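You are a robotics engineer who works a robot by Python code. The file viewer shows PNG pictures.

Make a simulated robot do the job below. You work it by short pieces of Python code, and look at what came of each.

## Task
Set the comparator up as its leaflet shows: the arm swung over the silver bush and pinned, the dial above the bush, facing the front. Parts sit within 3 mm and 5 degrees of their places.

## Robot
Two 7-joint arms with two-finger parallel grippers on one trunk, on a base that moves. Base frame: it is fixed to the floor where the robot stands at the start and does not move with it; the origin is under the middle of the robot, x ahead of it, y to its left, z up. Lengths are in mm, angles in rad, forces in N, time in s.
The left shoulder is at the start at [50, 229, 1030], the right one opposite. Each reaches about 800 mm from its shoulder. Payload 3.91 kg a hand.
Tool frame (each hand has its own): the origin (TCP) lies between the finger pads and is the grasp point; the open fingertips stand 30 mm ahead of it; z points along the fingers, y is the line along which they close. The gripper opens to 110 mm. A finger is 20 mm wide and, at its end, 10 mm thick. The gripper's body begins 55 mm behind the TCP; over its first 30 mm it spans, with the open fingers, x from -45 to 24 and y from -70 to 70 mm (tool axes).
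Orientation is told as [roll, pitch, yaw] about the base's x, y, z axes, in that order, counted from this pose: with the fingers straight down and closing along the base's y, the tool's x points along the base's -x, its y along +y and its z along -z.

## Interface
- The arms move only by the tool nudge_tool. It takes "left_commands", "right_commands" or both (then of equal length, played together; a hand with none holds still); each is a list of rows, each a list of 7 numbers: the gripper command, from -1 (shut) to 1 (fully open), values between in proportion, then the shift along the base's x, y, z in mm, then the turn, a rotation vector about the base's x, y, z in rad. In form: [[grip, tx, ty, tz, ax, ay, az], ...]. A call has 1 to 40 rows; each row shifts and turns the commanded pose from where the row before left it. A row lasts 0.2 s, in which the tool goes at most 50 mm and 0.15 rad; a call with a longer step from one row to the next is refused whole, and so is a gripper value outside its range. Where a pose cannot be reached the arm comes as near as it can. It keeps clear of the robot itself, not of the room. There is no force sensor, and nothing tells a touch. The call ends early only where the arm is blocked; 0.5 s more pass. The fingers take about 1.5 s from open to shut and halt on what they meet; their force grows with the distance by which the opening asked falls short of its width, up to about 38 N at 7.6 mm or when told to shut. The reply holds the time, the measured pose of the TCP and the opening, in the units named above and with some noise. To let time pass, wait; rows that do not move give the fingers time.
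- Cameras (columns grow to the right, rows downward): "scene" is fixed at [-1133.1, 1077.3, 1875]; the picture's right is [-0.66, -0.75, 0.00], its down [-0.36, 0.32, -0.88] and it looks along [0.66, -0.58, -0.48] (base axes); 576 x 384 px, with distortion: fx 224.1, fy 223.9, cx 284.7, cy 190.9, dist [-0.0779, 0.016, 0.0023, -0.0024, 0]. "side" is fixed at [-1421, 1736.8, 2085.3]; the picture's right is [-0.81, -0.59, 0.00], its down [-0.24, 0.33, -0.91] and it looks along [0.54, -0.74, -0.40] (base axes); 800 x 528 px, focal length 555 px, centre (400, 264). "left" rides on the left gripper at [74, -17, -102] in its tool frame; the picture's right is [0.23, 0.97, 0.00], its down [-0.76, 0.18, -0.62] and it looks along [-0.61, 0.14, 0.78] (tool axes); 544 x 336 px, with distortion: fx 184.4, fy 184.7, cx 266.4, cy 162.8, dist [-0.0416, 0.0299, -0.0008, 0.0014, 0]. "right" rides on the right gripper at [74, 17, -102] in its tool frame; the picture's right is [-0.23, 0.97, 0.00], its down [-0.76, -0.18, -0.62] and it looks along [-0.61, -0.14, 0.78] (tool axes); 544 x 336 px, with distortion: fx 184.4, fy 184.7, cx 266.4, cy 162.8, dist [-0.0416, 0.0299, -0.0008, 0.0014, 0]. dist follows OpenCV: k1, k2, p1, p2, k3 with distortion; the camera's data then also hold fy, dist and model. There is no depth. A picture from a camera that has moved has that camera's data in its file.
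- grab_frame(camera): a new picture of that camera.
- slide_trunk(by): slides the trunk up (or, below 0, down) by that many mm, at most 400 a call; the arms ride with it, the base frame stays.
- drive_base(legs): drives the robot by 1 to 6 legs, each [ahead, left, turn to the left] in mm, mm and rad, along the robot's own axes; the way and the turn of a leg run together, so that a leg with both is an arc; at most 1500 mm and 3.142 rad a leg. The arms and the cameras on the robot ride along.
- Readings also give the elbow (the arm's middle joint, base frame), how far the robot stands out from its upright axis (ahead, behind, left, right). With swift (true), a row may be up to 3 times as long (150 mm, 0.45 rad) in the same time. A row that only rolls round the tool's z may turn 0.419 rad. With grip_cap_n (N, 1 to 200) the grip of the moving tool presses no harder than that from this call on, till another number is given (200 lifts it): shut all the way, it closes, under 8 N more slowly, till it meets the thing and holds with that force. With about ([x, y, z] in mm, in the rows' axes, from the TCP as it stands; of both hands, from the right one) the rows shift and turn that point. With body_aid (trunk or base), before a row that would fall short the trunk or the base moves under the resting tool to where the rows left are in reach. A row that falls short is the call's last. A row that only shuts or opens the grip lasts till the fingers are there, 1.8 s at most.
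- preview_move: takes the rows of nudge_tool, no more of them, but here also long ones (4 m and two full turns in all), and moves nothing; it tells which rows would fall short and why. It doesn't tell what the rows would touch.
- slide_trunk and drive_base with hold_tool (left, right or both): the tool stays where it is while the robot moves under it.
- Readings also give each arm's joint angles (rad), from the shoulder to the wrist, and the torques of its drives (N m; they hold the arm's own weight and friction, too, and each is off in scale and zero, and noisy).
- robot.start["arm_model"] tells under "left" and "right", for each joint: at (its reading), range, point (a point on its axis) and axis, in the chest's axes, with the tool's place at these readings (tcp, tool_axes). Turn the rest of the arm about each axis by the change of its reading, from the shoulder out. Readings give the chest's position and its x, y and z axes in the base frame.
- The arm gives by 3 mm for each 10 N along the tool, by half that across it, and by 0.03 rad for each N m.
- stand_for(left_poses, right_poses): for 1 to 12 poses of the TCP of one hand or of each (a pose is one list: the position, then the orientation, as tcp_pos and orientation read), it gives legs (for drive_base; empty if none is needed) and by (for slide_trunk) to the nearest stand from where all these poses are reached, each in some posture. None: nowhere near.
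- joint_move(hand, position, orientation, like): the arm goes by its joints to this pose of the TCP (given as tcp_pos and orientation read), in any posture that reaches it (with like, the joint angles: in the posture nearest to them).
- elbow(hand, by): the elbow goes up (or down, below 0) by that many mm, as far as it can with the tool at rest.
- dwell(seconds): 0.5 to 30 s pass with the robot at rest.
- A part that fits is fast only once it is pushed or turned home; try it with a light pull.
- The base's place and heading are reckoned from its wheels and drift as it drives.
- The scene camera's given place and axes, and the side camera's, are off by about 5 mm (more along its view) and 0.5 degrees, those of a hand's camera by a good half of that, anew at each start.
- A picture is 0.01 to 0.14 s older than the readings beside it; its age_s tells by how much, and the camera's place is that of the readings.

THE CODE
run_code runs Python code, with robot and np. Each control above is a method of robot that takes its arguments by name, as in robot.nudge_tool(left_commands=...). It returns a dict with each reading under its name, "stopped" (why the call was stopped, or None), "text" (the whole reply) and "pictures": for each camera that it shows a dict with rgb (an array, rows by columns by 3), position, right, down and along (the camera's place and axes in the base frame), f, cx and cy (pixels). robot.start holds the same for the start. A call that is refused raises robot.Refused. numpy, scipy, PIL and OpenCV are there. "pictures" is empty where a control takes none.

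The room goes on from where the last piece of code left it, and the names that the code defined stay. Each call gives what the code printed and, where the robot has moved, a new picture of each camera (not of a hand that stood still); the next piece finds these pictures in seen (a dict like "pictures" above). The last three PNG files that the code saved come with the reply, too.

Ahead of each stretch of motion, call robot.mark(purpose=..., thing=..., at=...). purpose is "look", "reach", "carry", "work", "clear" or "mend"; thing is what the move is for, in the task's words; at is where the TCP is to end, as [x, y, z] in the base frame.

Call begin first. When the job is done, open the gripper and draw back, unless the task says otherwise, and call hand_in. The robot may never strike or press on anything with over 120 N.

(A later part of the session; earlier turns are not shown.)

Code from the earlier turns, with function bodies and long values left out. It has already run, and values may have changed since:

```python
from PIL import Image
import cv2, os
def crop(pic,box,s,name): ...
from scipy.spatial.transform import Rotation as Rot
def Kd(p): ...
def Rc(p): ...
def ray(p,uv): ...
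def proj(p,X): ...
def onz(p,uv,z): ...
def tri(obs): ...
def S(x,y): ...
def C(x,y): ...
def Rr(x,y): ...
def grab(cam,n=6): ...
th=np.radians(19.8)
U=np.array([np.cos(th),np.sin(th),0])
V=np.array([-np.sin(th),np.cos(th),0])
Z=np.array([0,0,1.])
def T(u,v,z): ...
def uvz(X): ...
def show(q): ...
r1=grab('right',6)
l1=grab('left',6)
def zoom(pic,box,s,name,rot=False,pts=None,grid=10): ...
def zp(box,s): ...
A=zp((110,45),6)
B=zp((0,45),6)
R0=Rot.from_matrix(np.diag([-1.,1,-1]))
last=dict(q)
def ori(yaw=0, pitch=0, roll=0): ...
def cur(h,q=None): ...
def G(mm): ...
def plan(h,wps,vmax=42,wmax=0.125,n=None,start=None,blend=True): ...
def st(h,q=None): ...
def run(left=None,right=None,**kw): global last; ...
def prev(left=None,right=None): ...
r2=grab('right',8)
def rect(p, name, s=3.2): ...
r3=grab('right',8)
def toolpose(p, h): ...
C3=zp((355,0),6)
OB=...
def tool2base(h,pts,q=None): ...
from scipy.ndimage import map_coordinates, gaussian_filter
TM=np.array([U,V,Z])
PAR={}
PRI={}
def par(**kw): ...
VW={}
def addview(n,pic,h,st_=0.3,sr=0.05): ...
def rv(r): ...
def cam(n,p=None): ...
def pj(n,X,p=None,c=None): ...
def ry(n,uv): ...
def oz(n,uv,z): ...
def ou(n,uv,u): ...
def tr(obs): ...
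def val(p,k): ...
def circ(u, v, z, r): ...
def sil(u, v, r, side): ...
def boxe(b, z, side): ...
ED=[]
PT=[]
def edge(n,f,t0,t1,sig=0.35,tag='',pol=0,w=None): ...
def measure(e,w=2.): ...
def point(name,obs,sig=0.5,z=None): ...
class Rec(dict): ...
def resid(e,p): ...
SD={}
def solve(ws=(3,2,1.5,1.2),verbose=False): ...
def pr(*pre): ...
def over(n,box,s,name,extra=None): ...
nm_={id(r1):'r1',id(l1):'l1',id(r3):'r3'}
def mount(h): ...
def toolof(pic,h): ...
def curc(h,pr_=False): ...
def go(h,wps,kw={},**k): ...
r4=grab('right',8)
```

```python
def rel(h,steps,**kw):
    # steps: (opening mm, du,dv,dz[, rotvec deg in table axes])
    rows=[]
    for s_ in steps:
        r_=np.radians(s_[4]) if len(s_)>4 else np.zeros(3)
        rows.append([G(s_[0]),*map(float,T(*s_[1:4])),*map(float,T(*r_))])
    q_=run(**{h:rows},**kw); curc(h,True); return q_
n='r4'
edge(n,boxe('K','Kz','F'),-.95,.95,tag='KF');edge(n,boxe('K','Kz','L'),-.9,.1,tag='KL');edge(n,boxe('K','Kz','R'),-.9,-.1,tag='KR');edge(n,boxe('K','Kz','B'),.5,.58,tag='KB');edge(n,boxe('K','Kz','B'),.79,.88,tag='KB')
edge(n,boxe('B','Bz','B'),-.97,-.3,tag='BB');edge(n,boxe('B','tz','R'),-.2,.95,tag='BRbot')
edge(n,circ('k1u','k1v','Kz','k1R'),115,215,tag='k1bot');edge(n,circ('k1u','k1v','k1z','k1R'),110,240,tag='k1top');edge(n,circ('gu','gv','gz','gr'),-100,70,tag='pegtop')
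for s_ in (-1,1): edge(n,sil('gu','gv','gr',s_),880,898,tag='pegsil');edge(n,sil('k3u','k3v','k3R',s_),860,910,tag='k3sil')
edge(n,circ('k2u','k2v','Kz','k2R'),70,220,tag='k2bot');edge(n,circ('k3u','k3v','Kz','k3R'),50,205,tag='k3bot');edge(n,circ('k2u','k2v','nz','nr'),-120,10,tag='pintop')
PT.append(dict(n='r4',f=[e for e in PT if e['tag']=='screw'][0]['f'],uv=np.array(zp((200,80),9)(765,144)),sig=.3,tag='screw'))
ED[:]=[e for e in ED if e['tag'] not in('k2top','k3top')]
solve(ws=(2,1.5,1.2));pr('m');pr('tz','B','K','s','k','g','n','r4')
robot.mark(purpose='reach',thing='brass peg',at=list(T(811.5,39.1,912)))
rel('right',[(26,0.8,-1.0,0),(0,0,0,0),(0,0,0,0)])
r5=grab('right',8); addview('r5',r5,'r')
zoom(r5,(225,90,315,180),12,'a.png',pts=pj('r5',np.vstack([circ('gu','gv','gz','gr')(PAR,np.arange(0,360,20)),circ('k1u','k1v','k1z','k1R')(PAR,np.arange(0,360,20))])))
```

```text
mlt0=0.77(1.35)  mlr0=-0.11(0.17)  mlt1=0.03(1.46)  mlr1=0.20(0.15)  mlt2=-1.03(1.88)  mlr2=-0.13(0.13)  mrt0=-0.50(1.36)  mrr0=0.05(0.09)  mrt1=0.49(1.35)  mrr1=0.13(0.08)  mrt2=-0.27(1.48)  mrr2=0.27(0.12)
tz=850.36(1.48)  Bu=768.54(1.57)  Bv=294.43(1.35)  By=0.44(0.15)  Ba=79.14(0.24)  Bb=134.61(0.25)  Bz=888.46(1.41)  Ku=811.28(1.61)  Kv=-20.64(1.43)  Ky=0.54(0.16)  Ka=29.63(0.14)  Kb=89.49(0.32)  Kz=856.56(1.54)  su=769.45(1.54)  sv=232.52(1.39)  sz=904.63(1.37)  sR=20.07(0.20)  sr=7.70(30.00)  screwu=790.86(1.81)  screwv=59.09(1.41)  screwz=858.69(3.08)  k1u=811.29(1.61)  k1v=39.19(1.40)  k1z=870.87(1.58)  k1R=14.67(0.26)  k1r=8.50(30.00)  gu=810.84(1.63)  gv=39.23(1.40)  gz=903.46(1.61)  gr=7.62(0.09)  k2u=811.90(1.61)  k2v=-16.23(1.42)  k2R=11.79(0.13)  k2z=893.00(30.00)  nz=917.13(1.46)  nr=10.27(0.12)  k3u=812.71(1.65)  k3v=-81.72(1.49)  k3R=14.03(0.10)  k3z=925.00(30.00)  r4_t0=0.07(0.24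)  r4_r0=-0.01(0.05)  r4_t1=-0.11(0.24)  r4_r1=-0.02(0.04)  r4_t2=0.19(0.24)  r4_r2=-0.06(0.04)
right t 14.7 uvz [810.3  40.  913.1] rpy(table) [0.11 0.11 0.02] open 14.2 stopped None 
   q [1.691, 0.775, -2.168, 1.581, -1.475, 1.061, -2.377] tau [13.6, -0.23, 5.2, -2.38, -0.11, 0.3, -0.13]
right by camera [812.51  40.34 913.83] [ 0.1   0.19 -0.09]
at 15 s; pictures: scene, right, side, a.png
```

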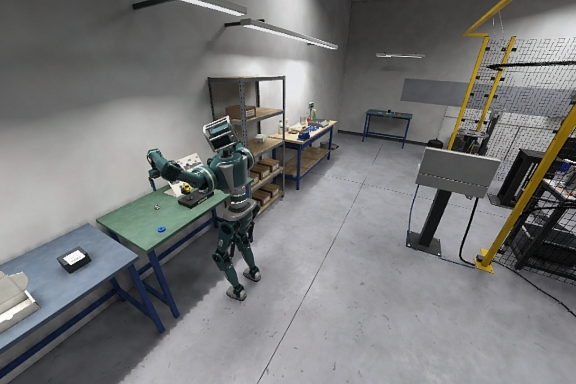

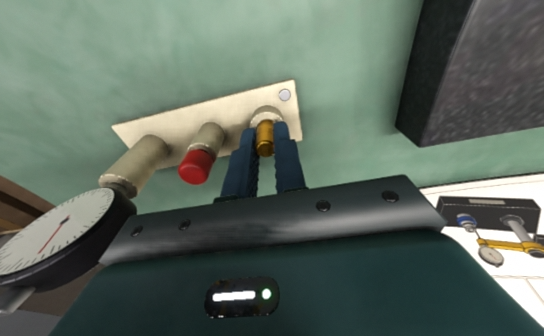

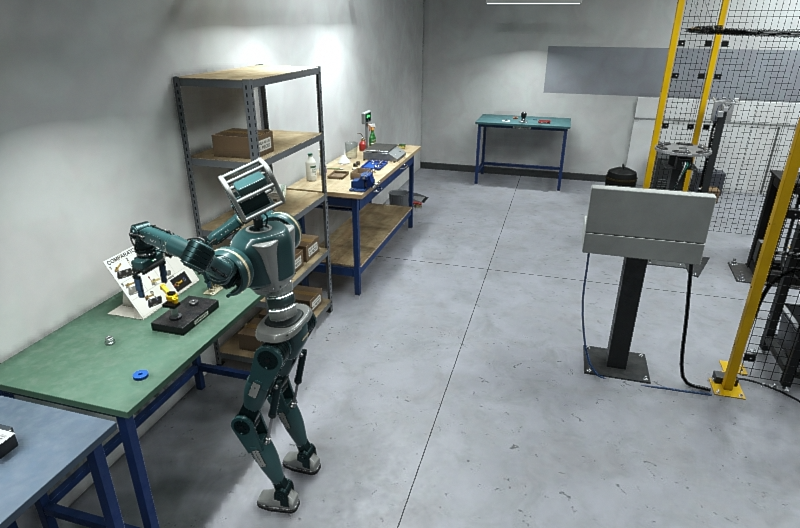

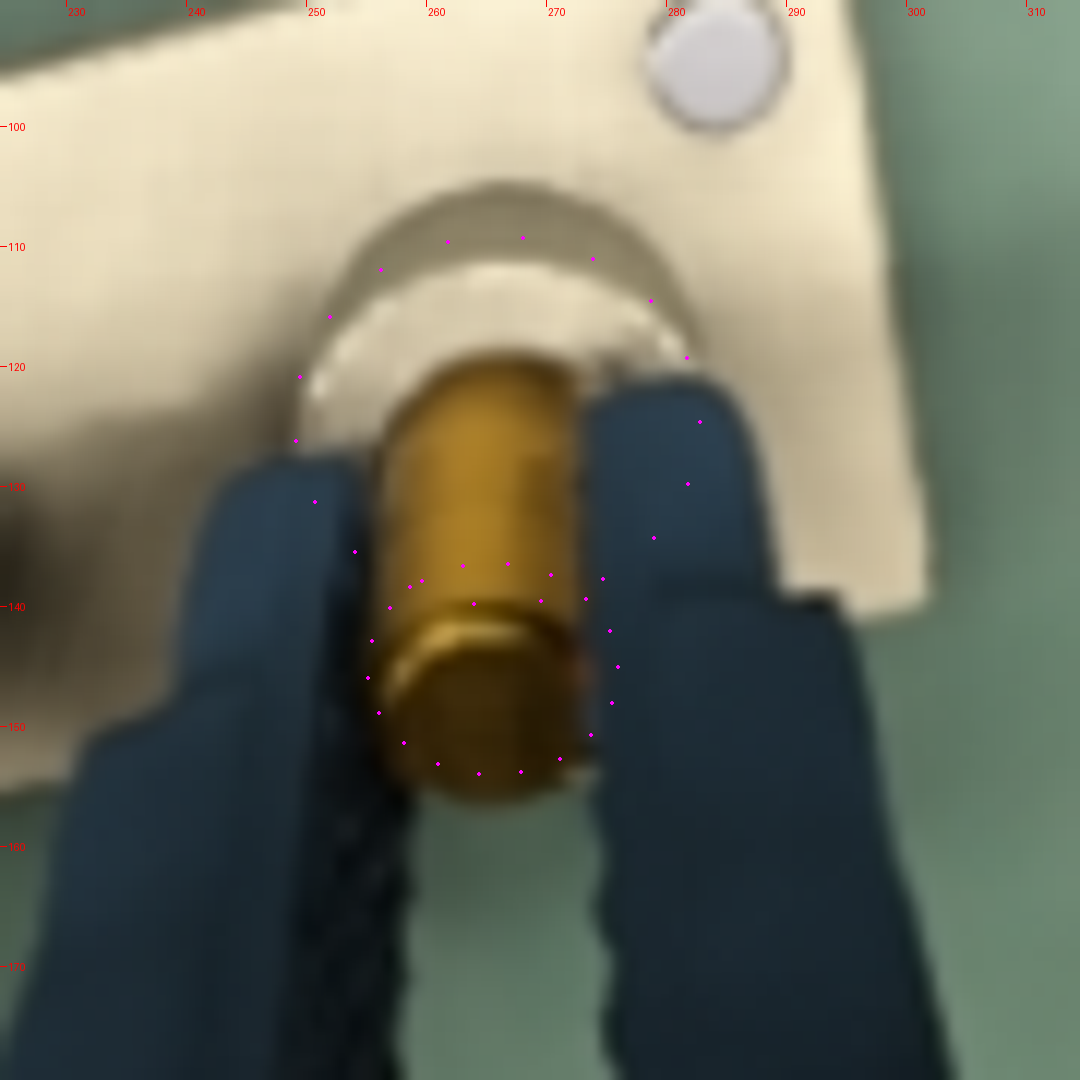

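```python
for k in PRI:
    if '_t' in k: PRI[k]=(0,0.6)
    if '_r' in k: PRI[k]=(0,0.1)
HN={'l':'left','r':'right'}
def view(n,h,N=6):
    pic=grab(h,N); addview(n,pic,h[0],0.6,0.1); VW[n]['open']=last[h+'_opening']; VW[n]['tcp']=cur(h); return pic
def Epose(n,p=None):   # tool frame tied to the true camera, in table axes: origin, matrix (columns = tool axes)
    o,R=cam(n,p);off,M=mount(HN[VW[n]['h']]);Rt=R.T@M;return o-Rt@off,Rt
def Ebase(n):
    o,Rt=Epose(n);return TM.T@o,Rot.from_matrix(TM.T@Rt)*R0.inv()
def rpy(Rt): return (Rot.from_matrix(Rt)*R0.inv()).as_euler('xyz',degrees=True)
OCC={'base':('b','B','tz','Bz'),'seat':('c','su','sv','sR','Bz','sz'),'k1':('c','k1u','k1v','k1R','Kz','k1z'),'k2':('c','k2u','k2v','k2R','Kz',896),'pin':('c','k2u','k2v','nr',896,'nz'),'k3':('c','k3u','k3v','k3R','Kz',920),
     'dial':('c','k3u','k3v',29,925,995),'col':('c',769,364,27,888,1013)}
def visible(n,X,held=None):
    o,_=cam(n);s=np.linspace(0.05,1,260)[None,:,None];Q=o+(X[:,None]-o)*s
    far=np.linalg.norm(Q-X[:,None],axis=2)>1.5;bad=np.zeros(Q.shape[:2],bool)
    for k,c_ in OCC.items():
        if c_[0]=='c':
            u,v,r_,z0,z1=[val(PAR,a) for a in c_[1:]];bad|=(np.hypot(Q[...,0]-u,Q[...,1]-v)<r_-.25)&(Q[...,2]>z0)&(Q[...,2]<z1-.25)&far
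        else:
            b=c_[1];bad|=(abs(Q[...,0]-PAR[b+'u'])<PAR[b+'a']-1.5)&(abs(Q[...,1]-PAR[b+'v'])<PAR[b+'b']-1.5)&(Q[...,2]<val(PAR,c_[3])-.3)&far
    eo,Rt=Epose(n);t=(Q-eo)@Rt;w=VW[n]['open']/2;ay=abs(t[...,1])
    bad|=(abs(t[...,0])<13)&(ay>w-2.5)&(((ay<w+12.5)&(t[...,2]<32))|((ay<w+20)&(t[...,2]<10))|((ay<w+26)&(t[...,2]<-20)))
    bad|=(t[...,0]>-48)&(t[...,0]<28)&(ay<76)&(t[...,2]<-51)
    if held is not None: bad|=(np.hypot(t[...,0],t[...,1])<held[0])&(t[...,2]>held[1])&(t[...,2]<held[2])
    uv=pj(n,X);Y=(X-o)@cam(n)[1].T
    return ~bad.any(1)&(Y[:,2]>0.45*np.linalg.norm(Y,axis=1))&(uv[:,0]>4)&(uv[:,0]<540)&(uv[:,1]>4)&(uv[:,1]<235)
def vedge(n,f,t0,t1,held=None,**k):
    t=np.linspace(t0,t1,120);ok=visible(n,f(PAR,t,cam(n)[0]),held)
    i=0
    while i<120:
        if ok[i]:
            j=i
            while j<119 and ok[j+1]: j+=1
            if j-i>3:
                uv=pj(n,f(PAR,t[i:j+1],cam(n)[0]))
                if np.linalg.norm(np.diff(uv,axis=0),axis=1).sum()>6: edge(n,f,t[i+1],t[j-1],**k)
            i=j
        i+=1
def az(n,u,v): o=cam(n)[0];return np.degrees(np.arctan2(o[1]-val(PAR,v),o[0]-val(PAR,u)))
def cyl(n,u,v,r_,z0,z1,tag,held=None,bot=True,top=True,sides=True):
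    a=az(n,u,v)
    if bot: vedge(n,circ(u,v,z0,r_),a-70,a+70,held,tag=tag+'bot')
    if top: vedge(n,circ(u,v,z1,r_),a+100,a+260,held,tag=tag+'top')
    if sides:
        for s_ in (-1,1): vedge(n,sil(u,v,r_,s_),val(PAR,z0)+3,val(PAR,z1)-3,held,tag=tag+'sil')
def auto(n,held=None,seat=True,rack=True):
    o=cam(n)[0]
    for sd,out in (('F',o[0]<PAR['Bu']-PAR['Ba']),('B',o[0]>PAR['Bu']+PAR['Ba']),('L',o[1]>PAR['Bv']+PAR['Bb']),('R',o[1]<PAR['Bv']-PAR['Bb'])):
        vedge(n,boxe('B','tz' if out else 'Bz',sd),-.96,.96,held,tag='B'+sd)
    if rack:
        for sd in 'FBLR': vedge(n,boxe('K','Kz',sd),-.94,.94,held,tag='K'+sd)
        cyl(n,'k1u','k1v','k1R','Kz','k1z','k1',held,top=False,sides=False);cyl(n,'k2u','k2v','k2R','Kz',893,'k2',held,top=False);cyl(n,'k3u','k3v','k3R','Kz',915,'k3',held,top=False)
    if seat: vedge(n,circ('su','sv','sz','sR'),0,359,held,tag='seatR')
VW['r5']['open']=14.2
for k in list(PRI):
    if k.startswith('r5_'): PRI[k]=(0,.6 if '_t' in k else .1)
auto('r5',held=(9,5,60))
solve(ws=(3,2,1.5,1.2));pr('m');pr('tz','B','K','s','k','g','n','r5','r4')
for n in ('r4','r5'):
    eo,Rt=Epose(n);print(n,eo,rpy(Rt),'peg top in E',(np.array([PAR['gu'],PAR['gv'],PAR['gz']])-eo)@Rt)
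over('r5',(100,0,544,200),3,'a.png')
over('r5',(225,90,315,180),12,'b.png',extra=circ('gu','gv','gz','gr')(PAR,np.arange(0,360,20)))
```

```text
mlt0=0.46(1.40)  mlr0=-0.09(0.18)  mlt1=0.11(1.48)  mlr1=0.13(0.16)  mlt2=-0.90(1.95)  mlr2=-0.11(0.15)  mrt0=-0.31(1.40)  mrr0=0.05(0.12)  mrt1=0.16(1.38)  mrr1=0.10(0.12)  mrt2=0.17(1.59)  mrr2=0.29(0.13)
tz=850.08(1.63)  Bu=768.88(1.62)  Bv=294.71(1.40)  By=0.49(0.17)  Ba=79.10(0.26)  Bb=134.49(0.30)  Bz=888.37(1.55)  Ku=811.85(1.71)  Kv=-20.23(1.56)  Ky=0.53(0.17)  Ka=29.62(0.14)  Kb=89.46(0.37)  Kz=856.26(1.70)  su=769.80(1.60)  sv=232.83(1.44)  sz=904.49(1.52)  sR=20.07(0.21)  sr=7.70(30.00)  screwu=791.38(1.88)  screwv=59.48(1.49)  screwz=858.52(3.15)  k1u=811.93(1.69)  k1v=39.58(1.49)  k1z=870.53(1.72)  k1R=14.73(0.23)  k1r=8.50(30.00)  gu=811.39(1.71)  gv=39.59(1.49)  gz=903.15(1.74)  gr=7.61(0.09)  k2u=812.56(1.71)  k2v=-15.89(1.54)  k2R=11.88(0.10)  k2z=893.00(30.00)  nz=916.70(1.60)  nr=10.29(0.12)  k3u=813.31(1.76)  k3v=-81.33(1.65)  k3R=14.05(0.09)  k3z=925.00(30.00)  r4_t0=0.25(0.38)  r4_r0=0.00(0.09)  r4_t1=0.32(0.39)  r4_r1=-0.03(0.07)  r4_t2=0.28(0.37)  r4_r2=-0.10(0.06)  r5_t0=-0.43(0.39)  r5_r0=-0.06(0.09)  r5_t1=-0.85(0.39)  r5_r1=0.02(0.07)  r5_t2=-0.09(0.37)  r5_r2=0.03(0.06)
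r4 [810.865  39.888 912.67 ] [-0.553 -0.035  0.104] peg top in E [-0.519 -0.207  9.52 ]
r5 [811.786  39.465 913.327] [-0.177  0.265  0.09 ] peg top in E [ 0.349  0.158 10.175]
at 15 s; pictures: a.png, b.png
```

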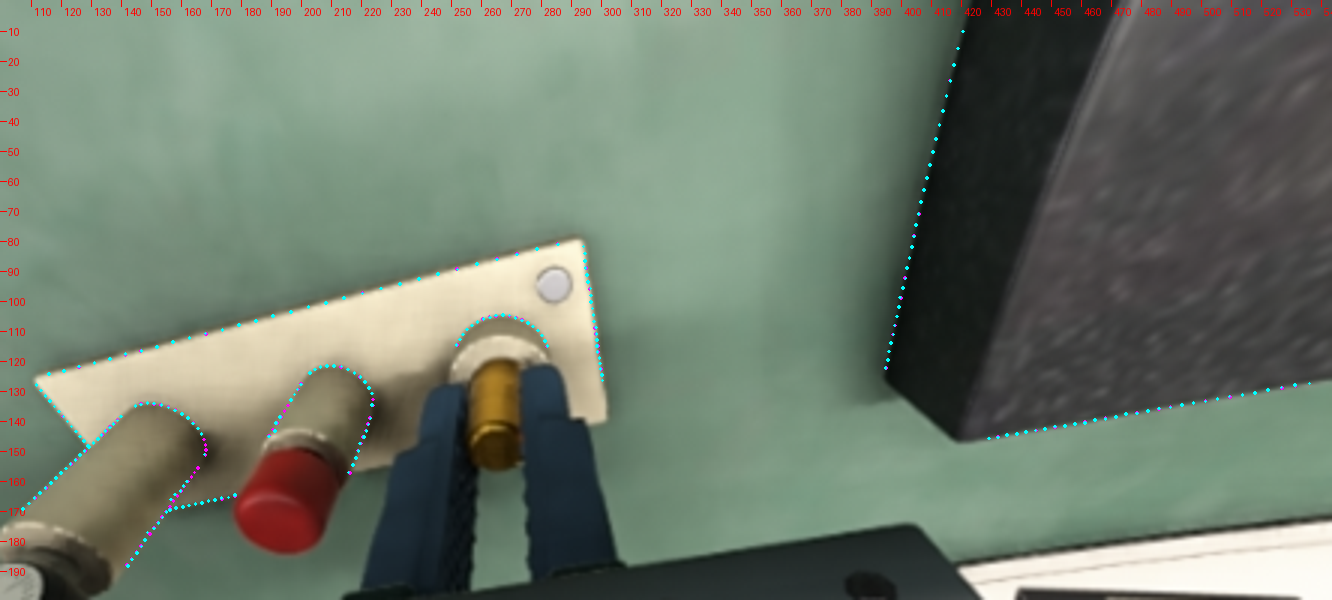

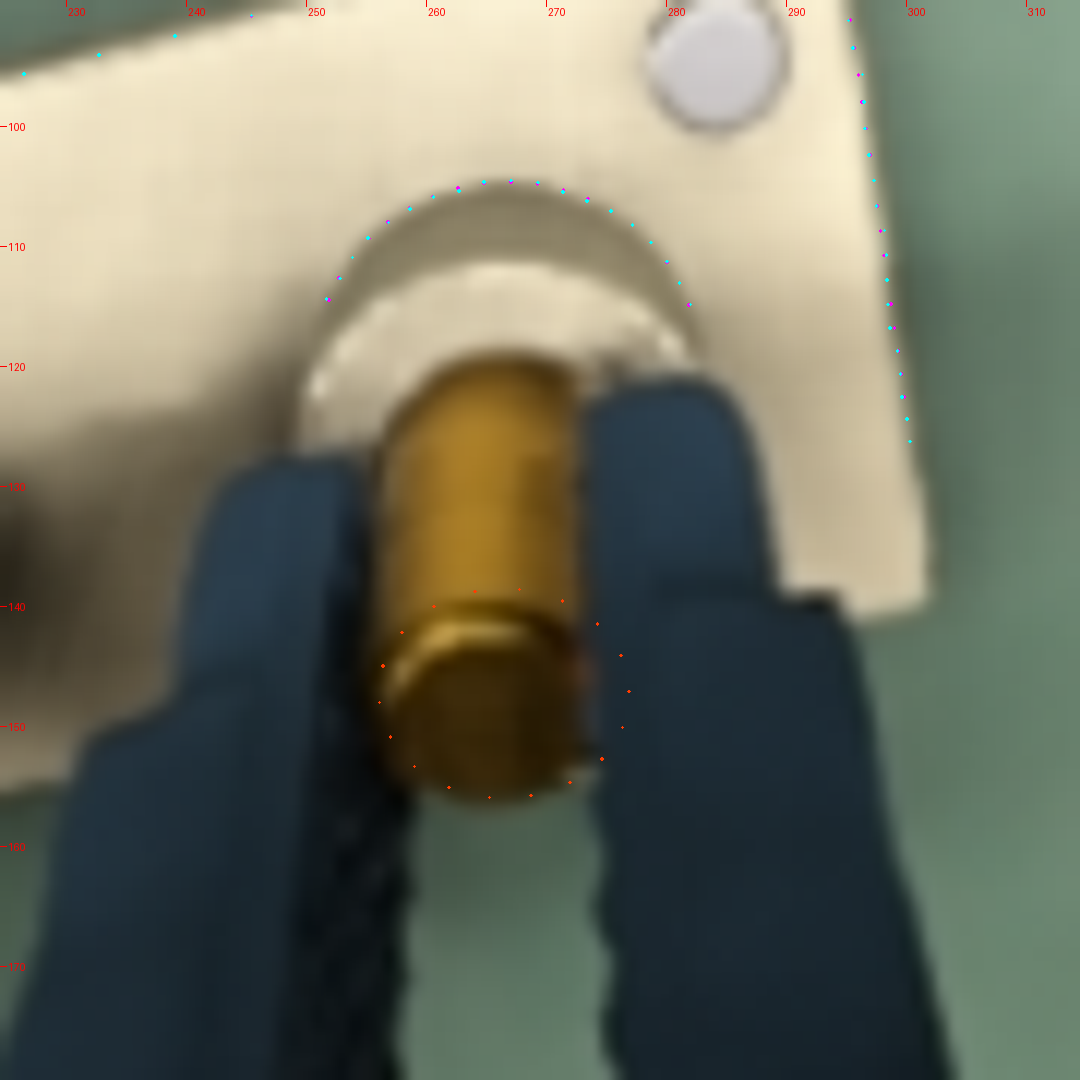

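```python
def goE(n,wps,kw={},**k):
    h=HN[VW[n]['h']];rows=plan(h,wps,start=Ebase(n),**k);q_=run(**{h:rows},**kw);return q_
robot.mark(purpose='carry',thing='brass peg',at=list(T(770,233,945)))
goE('r5',[(T(811.8,39.5,945),ori(),0),(T(808,60,975),ori(),0),(T(775,205,984),ori(),0),(T(770,233,970),ori(),0)],vmax=28)
r6=view('r6','right');auto('r6',held=(9,5,60))
solve();pr('m');pr('tz','B','s','r6')
eo,Rt=Epose('r6');print(eo,rpy(Rt),cur('right')[0]@TM.T)
def Ecirc(n,x,y,z,r_,step=20):
    eo,Rt=Epose(n);t=np.radians(np.arange(0,360,step));return eo+np.c_[x+r_*np.cos(t),y+r_*np.sin(t),np.full(len(t),z)]@Rt.T
over('r6',(225,75,315,165),12,'a.png',extra=np.vstack([Ecirc('r6',.1,-.3,57,7.5),Ecirc('r6',.1,-.3,10.2,7.5)]))
```

```text
right t 17.3 uvz [767.9 232.  971. ] rpy(table) [ 0.34 -0.23 -0.03] open 14.2 stopped None 
   q [1.796, 0.382, -2.075, 1.71, -1.407, 1.127, -1.888] tau [14.12, -0.21, 5.49, -1.46, 0.11, -0.02, -0.07]
mlt0=0.36(1.37)  mlr0=-0.10(0.18)  mlt1=0.02(1.46)  mlr1=0.13(0.15)  mlt2=-0.80(1.89)  mlr2=-0.09(0.15)  mrt0=-0.21(1.37)  mrr0=0.01(0.10)  mrt1=0.19(1.36)  mrr1=0.06(0.10)  mrt2=0.07(1.57)  mrr2=0.26(0.12)
tz=850.41(1.58)  Bu=768.76(1.59)  Bv=294.80(1.36)  By=0.51(0.14)  Ba=79.24(0.19)  Bb=134.44(0.29)  Bz=888.38(1.51)  su=770.01(1.57)  sv=232.93(1.38)  sz=904.62(1.49)  sR=19.85(0.12)  sr=7.70(30.00)  screwu=791.25(1.87)  screwv=59.71(1.47)  screwz=858.64(3.12)  r6_t0=0.34(0.41)  r6_r0=-0.03(0.08)  r6_t1=-0.04(0.41)  r6_r1=-0.03(0.07)  r6_t2=-0.11(0.37)  r6_r2=0.01(0.05)
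[769.501 231.732 971.527] [ 0.087 -0.256  0.081] [767.885 232.004 971.   ]
at 17 s; pictures: scene, right, side, a.png
```

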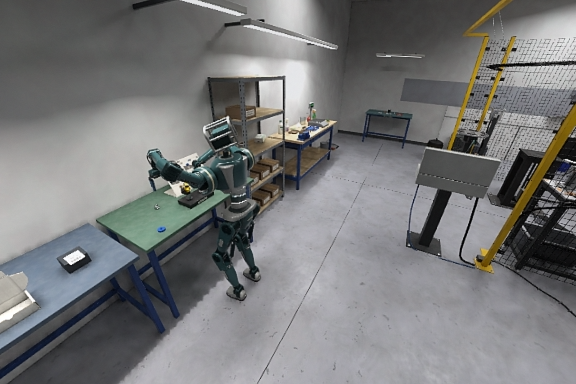

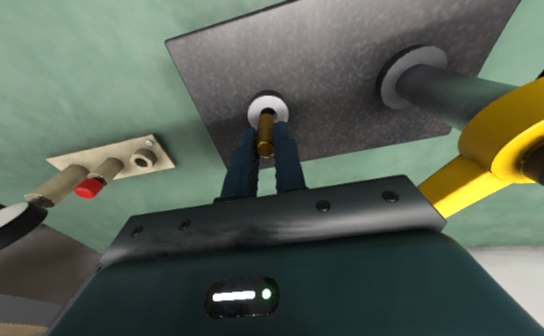

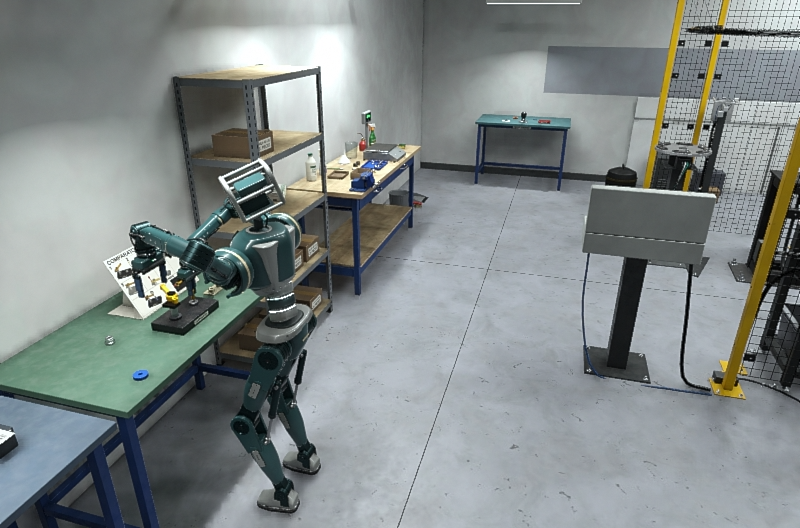

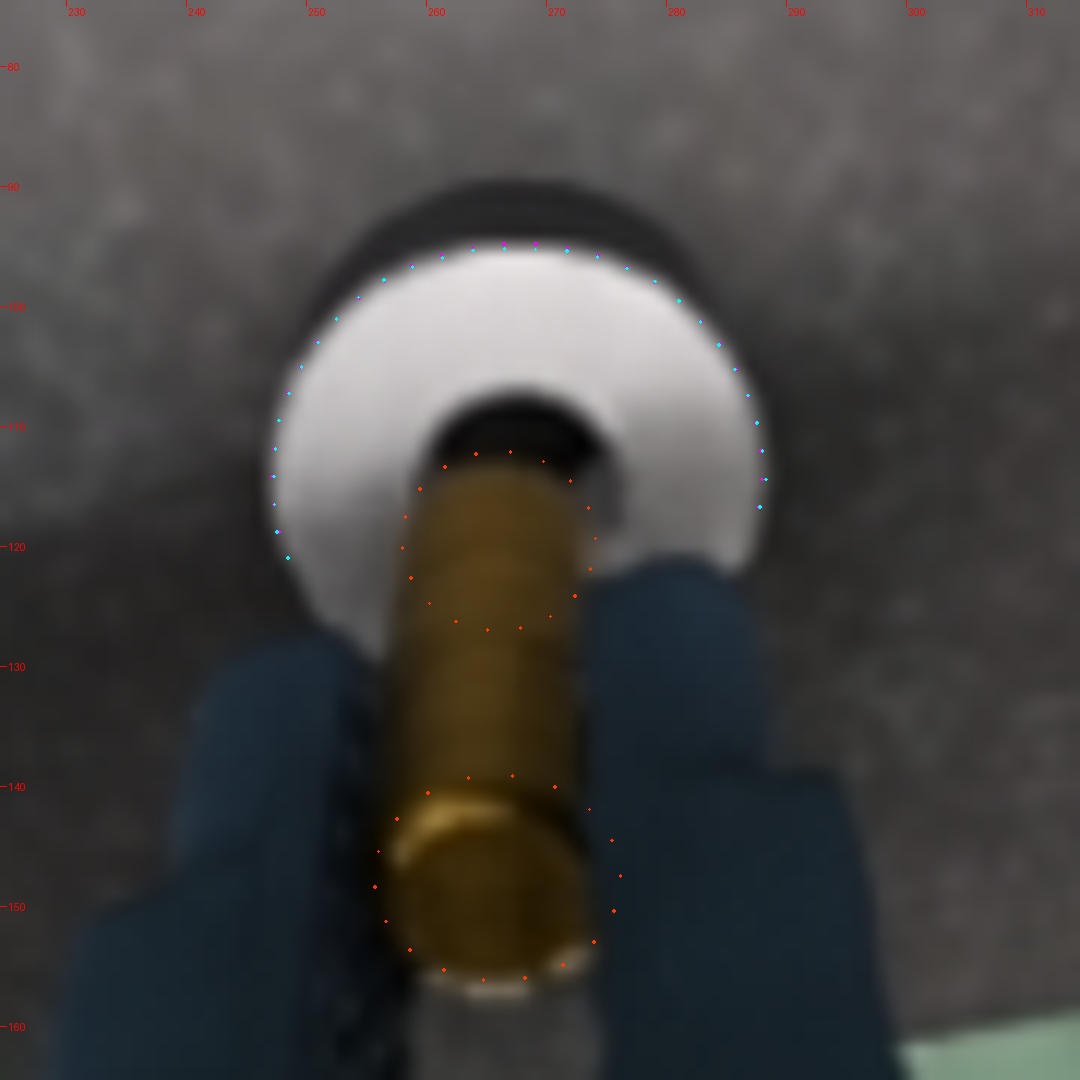

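```python
rel('right',[(0,0.3,1.2,-4),(0,0.1,0.4,-4.5)])
def upd(n,h,held=None,**k):
    view(n,h);auto(n,held=held,**k);solve(ws=(3,1.5,1.2));eo,Rt=Epose(n);print(n,'E',eo.round(2),rpy(Rt).round(2));return eo,Rt
eo,Rt=upd('r7','right',(9,5,60));print('foot',eo+Rt@np.array([.1,-.5,57]));pr('su','sv','sz')
over('r7',(225,75,315,165),12,'a.png',extra=np.vstack([Ecirc('r7',.1,-.5,56,7.5),circ('su','sv','sz',8.7)(PAR,np.arange(0,360,20))]))
```

```text
right t 18.2 uvz [769.7 233.4 961.5] rpy(table) [ 0.34 -0.11 -0.03] open 14.2 stopped None 
   q [1.777, 0.37, -2.08, 1.698, -1.421, 1.117, -1.885] tau [14.29, -0.79, 5.63, -1.81, 0.08, -0.05, -0.09]
right by camera [769.91 234.55 962.36] [ 0.17 -0.17  0.03]
r7 E [770.1  234.3  962.81] [ 0.1  -0.17  0.09]
foot [770.165 233.903 905.812]
su=770.08(1.57)  sv=233.06(1.37)  sz=904.68(1.48)
at 18 s; pictures: scene, right, side, a.png
```

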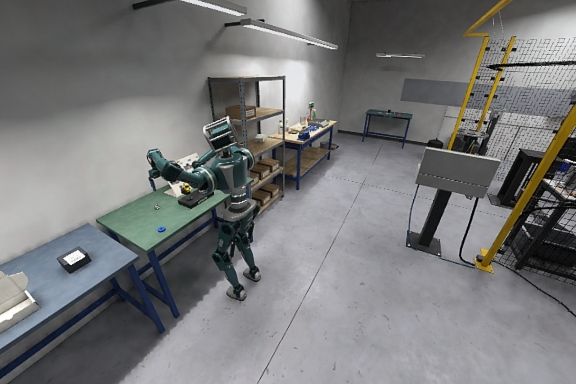

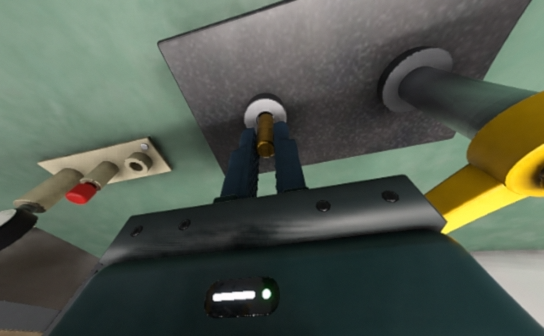

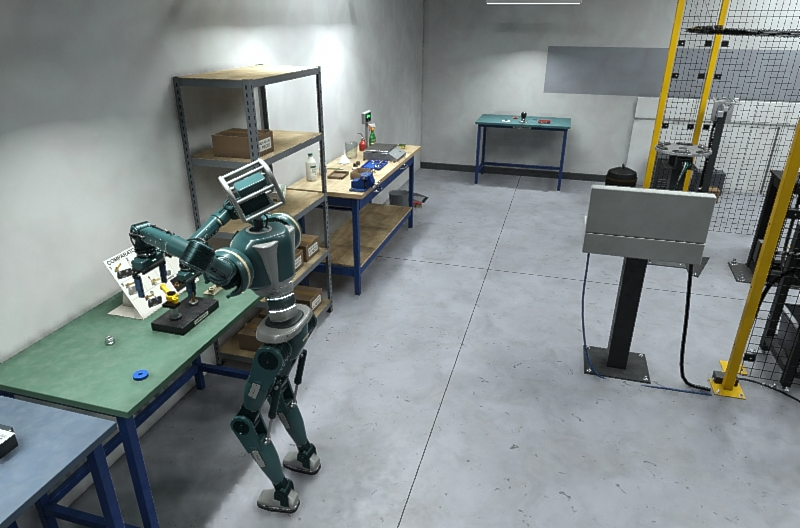

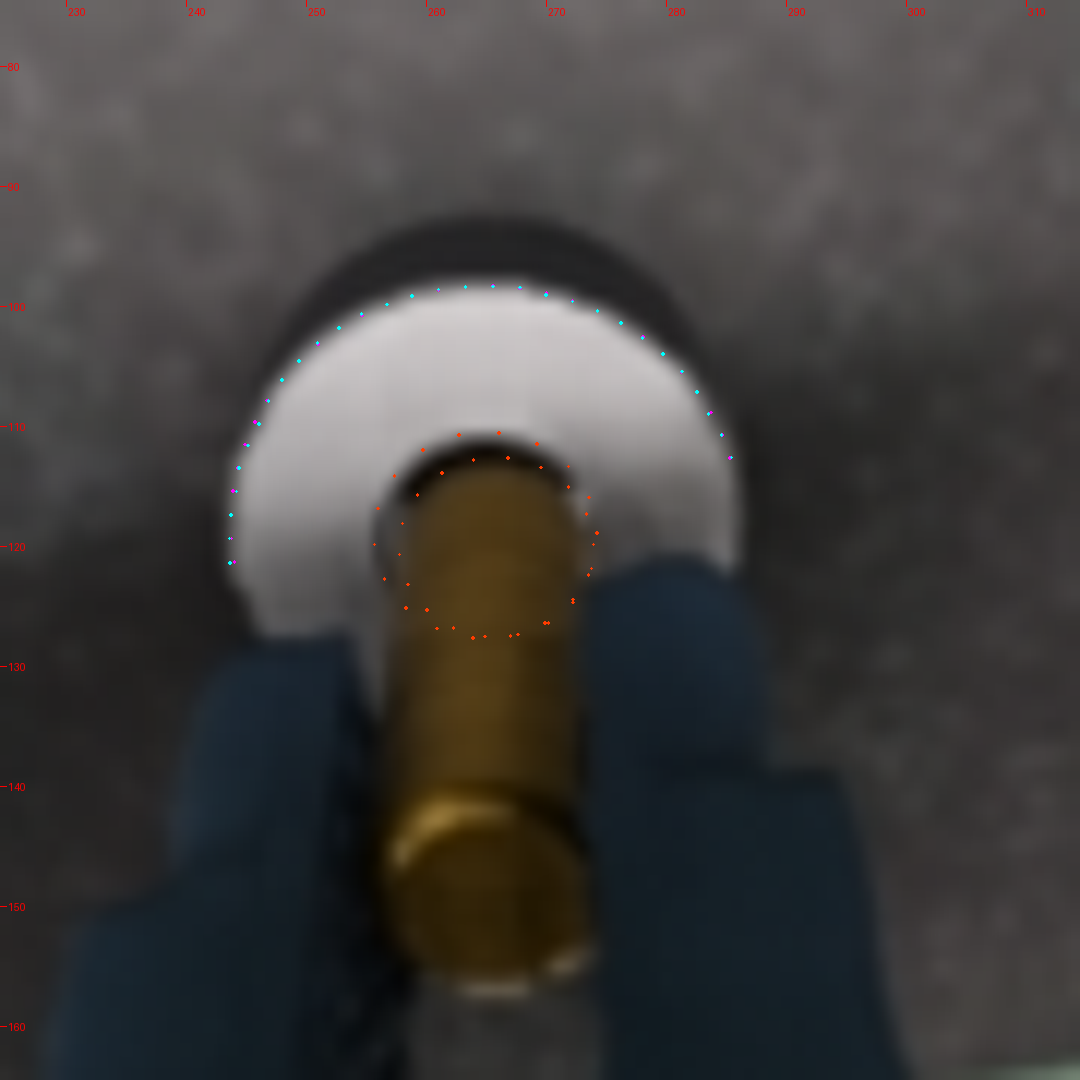

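```python
rel('right',[(0,0,-0.5,-2),(0,0,0,-3),(0,0,0,-4),(0,0,0,-4),(0,0,0,-4)])
eo,Rt=upd('r8','right',(9,5,60));print('foot',eo+Rt@np.array([.1,-.5,57]));pr('su','sv','sz')
over('r8',(225,75,315,165),12,'a.png',extra=np.vstack([Ecirc('r8',.1,-.3,10.2,7.5),circ('su','sv','sz',8.7)(PAR,np.arange(0,360,20))]))
```

```text
right t 19.5 uvz [768.8 233.7 945.7] rpy(table) [ 0.34  0.   -0.09] open 14.2 stopped None 
   q [1.744, 0.361, -2.093, 1.677, -1.442, 1.094, -1.888] tau [13.75, -0.67, 4.78, -2.96, -0.49, -0.18, -0.11]
right by camera [770.01 234.34 945.05] [ 0.38  0.03 -0.04]
r8 E [770.11 233.75 945.67] [0.13 0.03 0.13]
foot [769.986 233.387 888.664]
su=770.14(1.56)  sv=233.09(1.36)  sz=904.63(1.48)
at 20 s; pictures: scene, right, side, a.png
```

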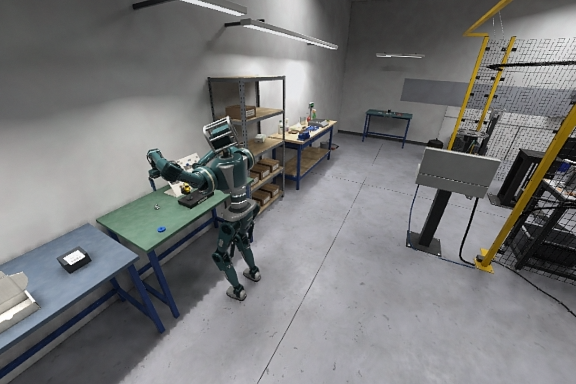

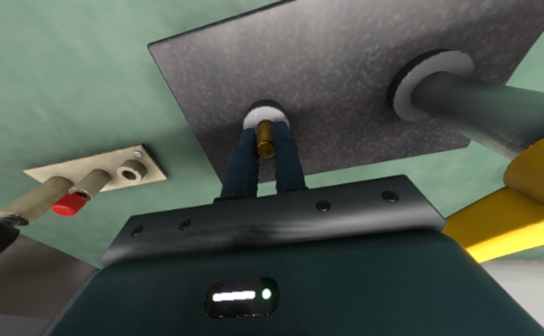

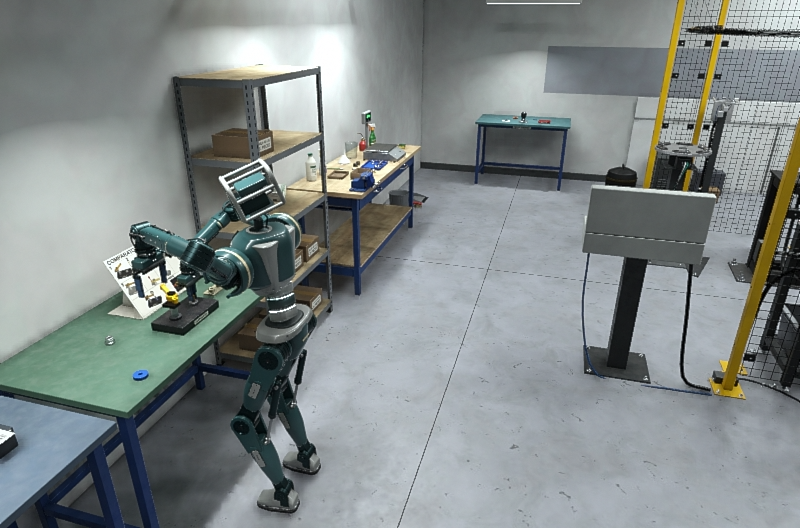

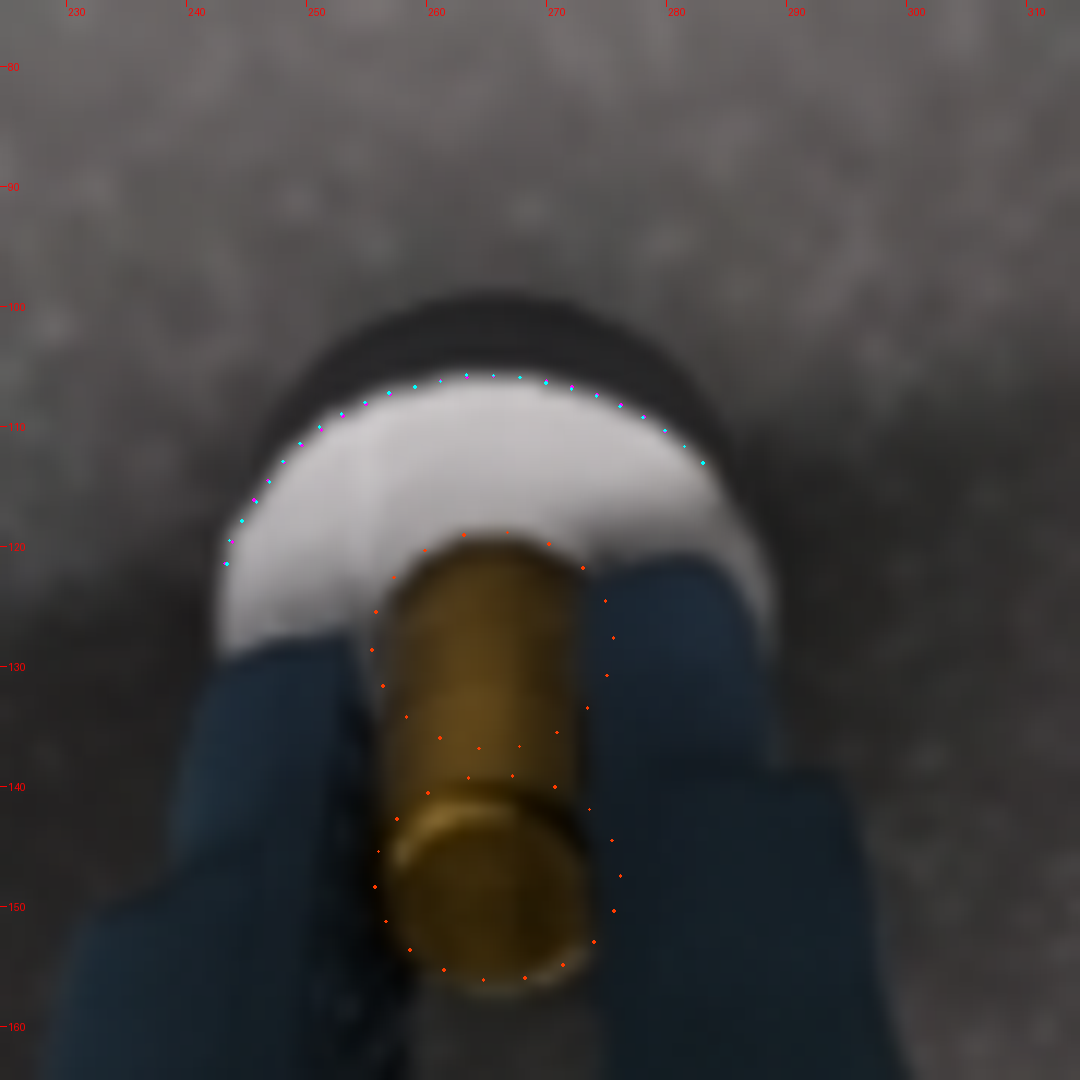

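```python
def fk(h,qj,q_=None):
    q_=q_ or last;m=robot.start['arm_model'][h];Rm=np.eye(3);t=np.zeros(3);ax=[];pt=[]
    for i in range(7):
        a=np.array(m['axis'][i]);a/=np.linalg.norm(a);p0=np.array(m['point'][i]);ax.append(Rm@a);pt.append(Rm@p0+t)
        Ri=Rot.from_rotvec(a*(qj[i]-m['at'][i])).as_matrix();t=t+Rm@(p0-Ri@p0);Rm=Rm@Ri
    tcp=Rm@np.array(m['tcp'])+t;Cx=np.array(q_['chest axes']).T;c0_=np.array(q_['chest position'])
    return Cx@tcp+c0_,Cx@Rm@np.array(m['tool_axes']).T,np.array(ax)@Cx.T,np.array(pt)@Cx.T+c0_
def force(h,q0,q1=None):
    q1=q1 or last;tcp,Rt,ax,pt=fk(h,q1[h+'_joint angles'],q1);J=np.cross(ax,(tcp+Rt[:,2]*30-pt)/1000)
    dt=np.array(q1[h+'_joint torques'])-np.array(q0[h+'_joint torques']);w=1/np.array([.7,.7,.5,.5,.2,.2,.1])
    F=np.linalg.lstsq(J*w[:,None],dt*w,rcond=None)[0];return uvz(F).round(1)   # force the hand exerts
qa=dict(last)
robot.mark(purpose='work',thing='brass peg',at=list(T(770,233,942)))
rel('right',[(0,0,0,-2),(0,0,0,-2),(0,0,0,-2)])
print('F',force('right',qa))
eo,Rt=upd('r9','right',(9,5,60));print('foot',eo+Rt@np.array([.1,-.5,57]))
over('r9',(225,75,315,165),12,'a.png',extra=np.vstack([Ecirc('r9',.1,-.3,10.2,7.5),circ('su','sv','sz',8.7)(PAR,np.arange(0,360,20))]))
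```

```text
right t 20.4 uvz [768.6 233.5 945.7] rpy(table) [ 0.52 -0.11  0.02] open 14.2 stopped None 
   q [1.742, 0.365, -2.093, 1.679, -1.445, 1.093, -1.89] tau [9.61, -0.4, 2.04, -2.79, -0.72, -0.23, -0.07]
right by camera [770.11 234.72 944.89] [ 0.41 -0.09  0.01]
F [  1.   -0.  -10.5]
r9 E [770.1  233.77 945.51] [ 0.25 -0.1   0.15]
foot [770.098 233.524 888.504]
at 20 s; pictures: scene, side, a.png
```

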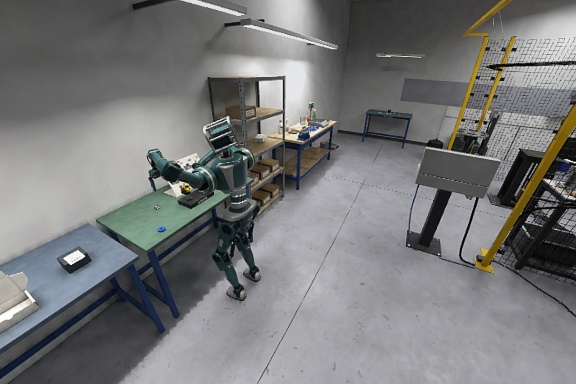

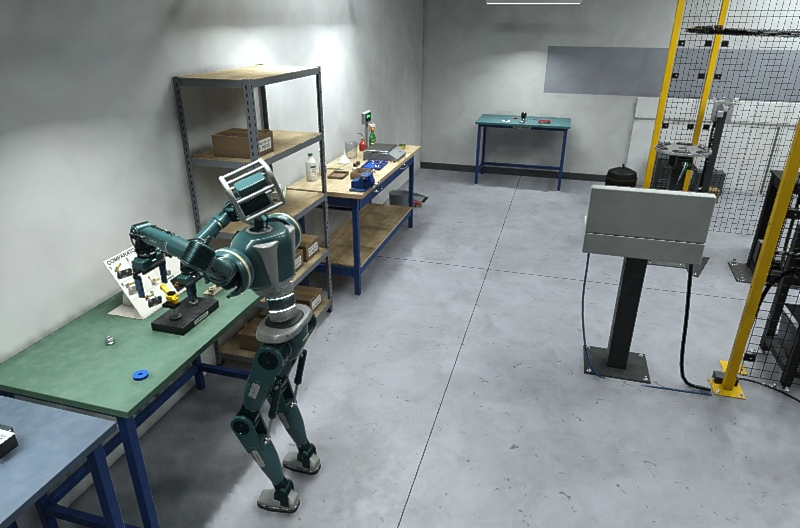

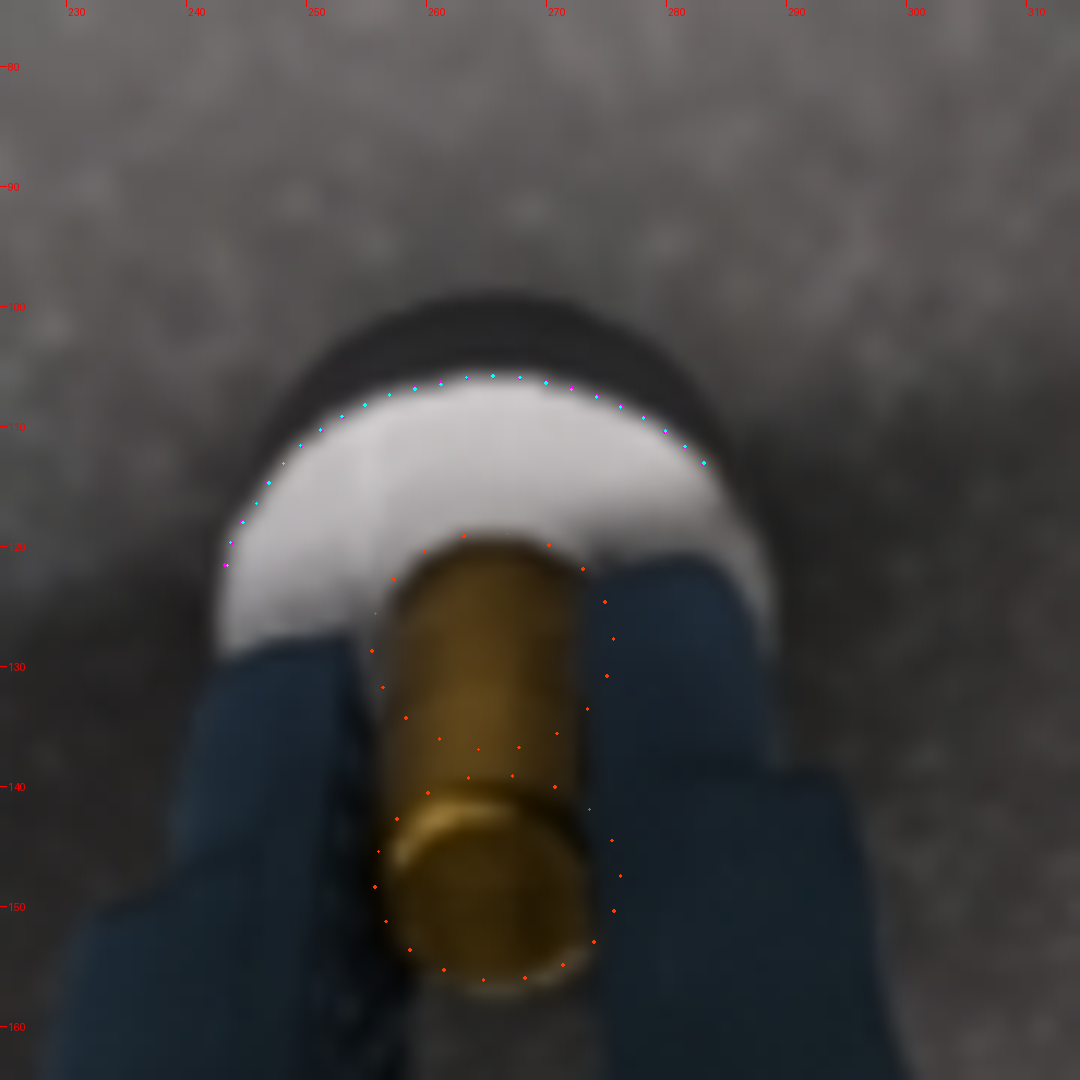

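```python
rel('right',[(0,0,0,3),(0,0,0,3),(0,0,0,3.5)])
print('F',force('right',qa))
eo,Rt=upd('r10','right',(9,5,60));print('foot',eo+Rt@np.array([.1,-.5,57]))
over('r10',(225,75,315,165),12,'a.png',extra=np.vstack([Ecirc('r10',.1,-.3,10.2,7.5)]))
```

```text
right t 21.5 uvz [769.  233.3 947.8] rpy(table) [ 0.4   0.06 -0.15] open 14.2 stopped None 
   q [1.747, 0.367, -2.087, 1.684, -1.44, 1.1, -1.888] tau [15.39, -0.18, 5.91, -2.89, -0.38, 0.28, -0.11]
right by camera [770.2  233.84 948.64] [ 0.52  0.   -0.  ]
F [-1.3 -1.6  5.7]
r10 E [770.15 233.46 948.1 ] [ 0.26 -0.03  0.09]
foot [770.081 233.221 891.103]
at 21 s; pictures: scene, side, a.png
```

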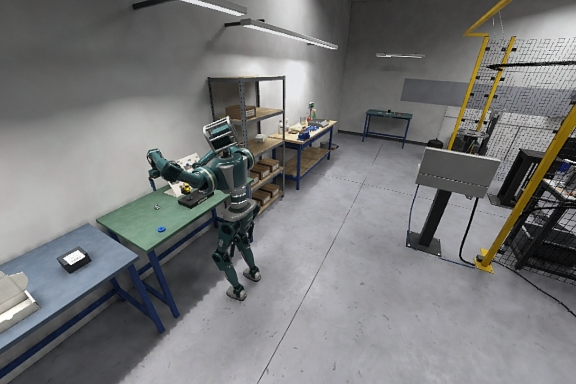

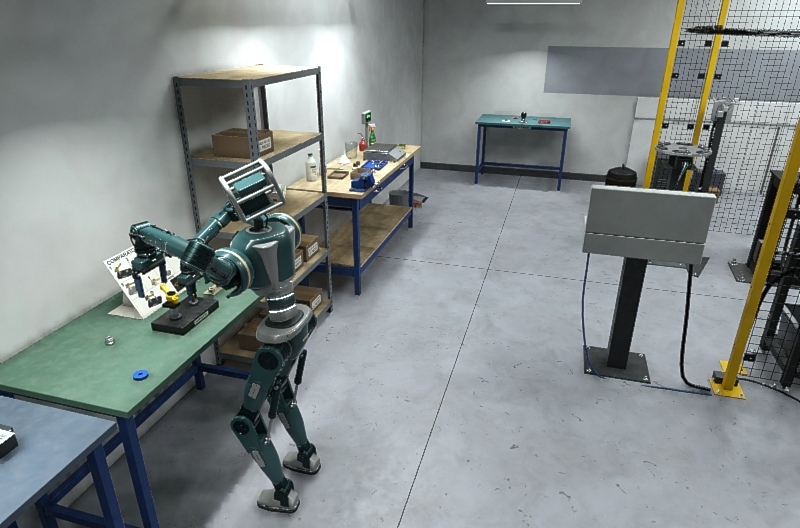

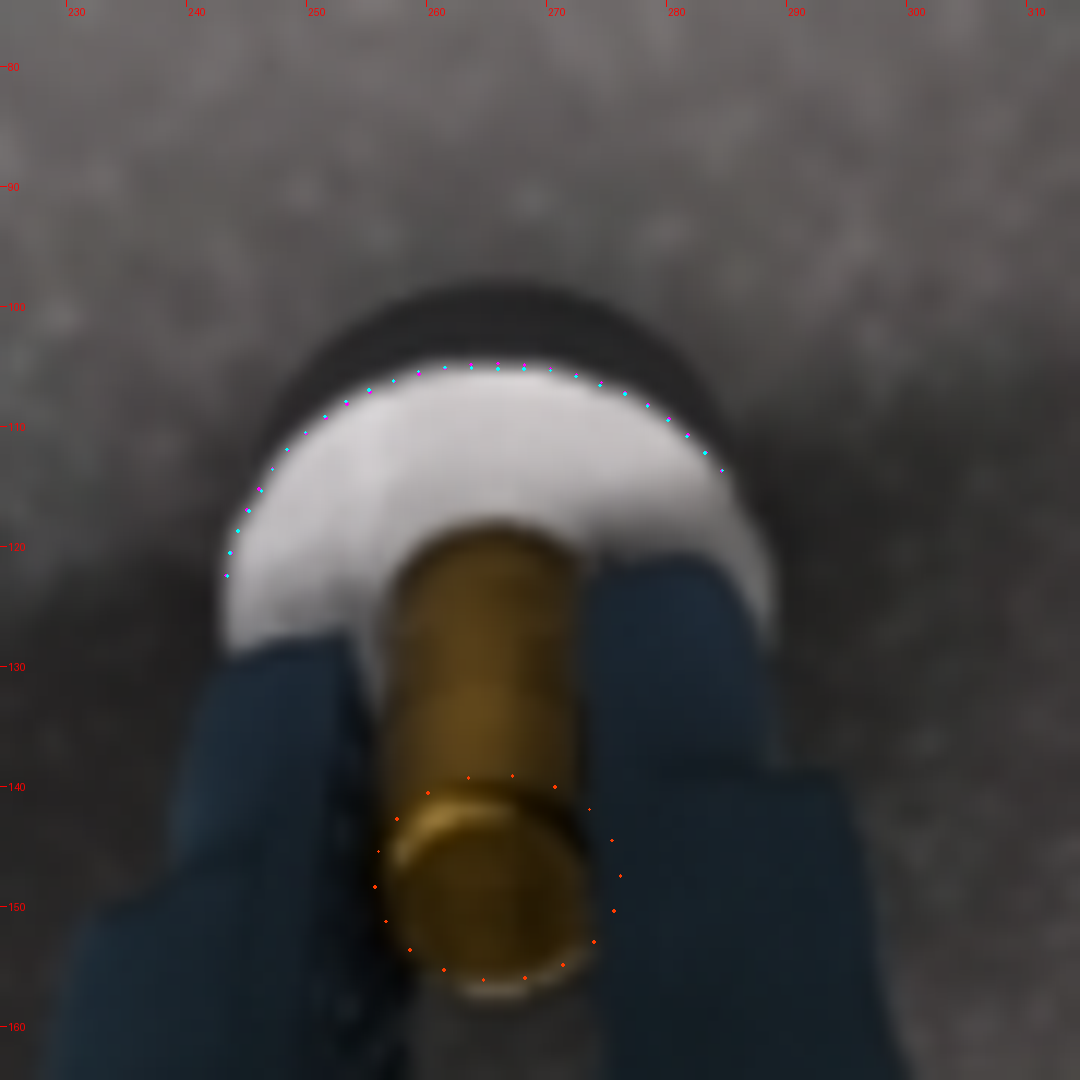

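```python
rel('right',[(0,0,0,-3.5),(0,0,0,-4),(0,0,0,-4),(0,0,0,-4)])
print('F',force('right',qa))
eo,Rt=upd('r11','right',(9,5,60));print('foot',eo+Rt@np.array([.1,-.5,57]))
over('r11',(225,75,315,165),12,'a.png',extra=np.vstack([Ecirc('r11',.1,-.3,10.2,7.5)]))
```

```text
right t 22.5 uvz [769.4 233.2 944.5] rpy(table) [ 0.17 -0.17 -0.09] open 14.2 stopped None 
   q [1.735, 0.36, -2.089, 1.669, -1.447, 1.1, -1.888] tau [5.14, -2.13, -0.18, -2.72, -1.07, -1.45, -0.04]
right by camera [771.36 234.13 945.72] [ 0.14 -0.21 -0.11]
F [  4.2   4.7 -24.7]
r11 E [770.38 233.99 945.55] [ 0.01 -0.17 -0.  ]
foot [770.45  233.503 888.551]
at 23 s; pictures: scene, side, a.png
```

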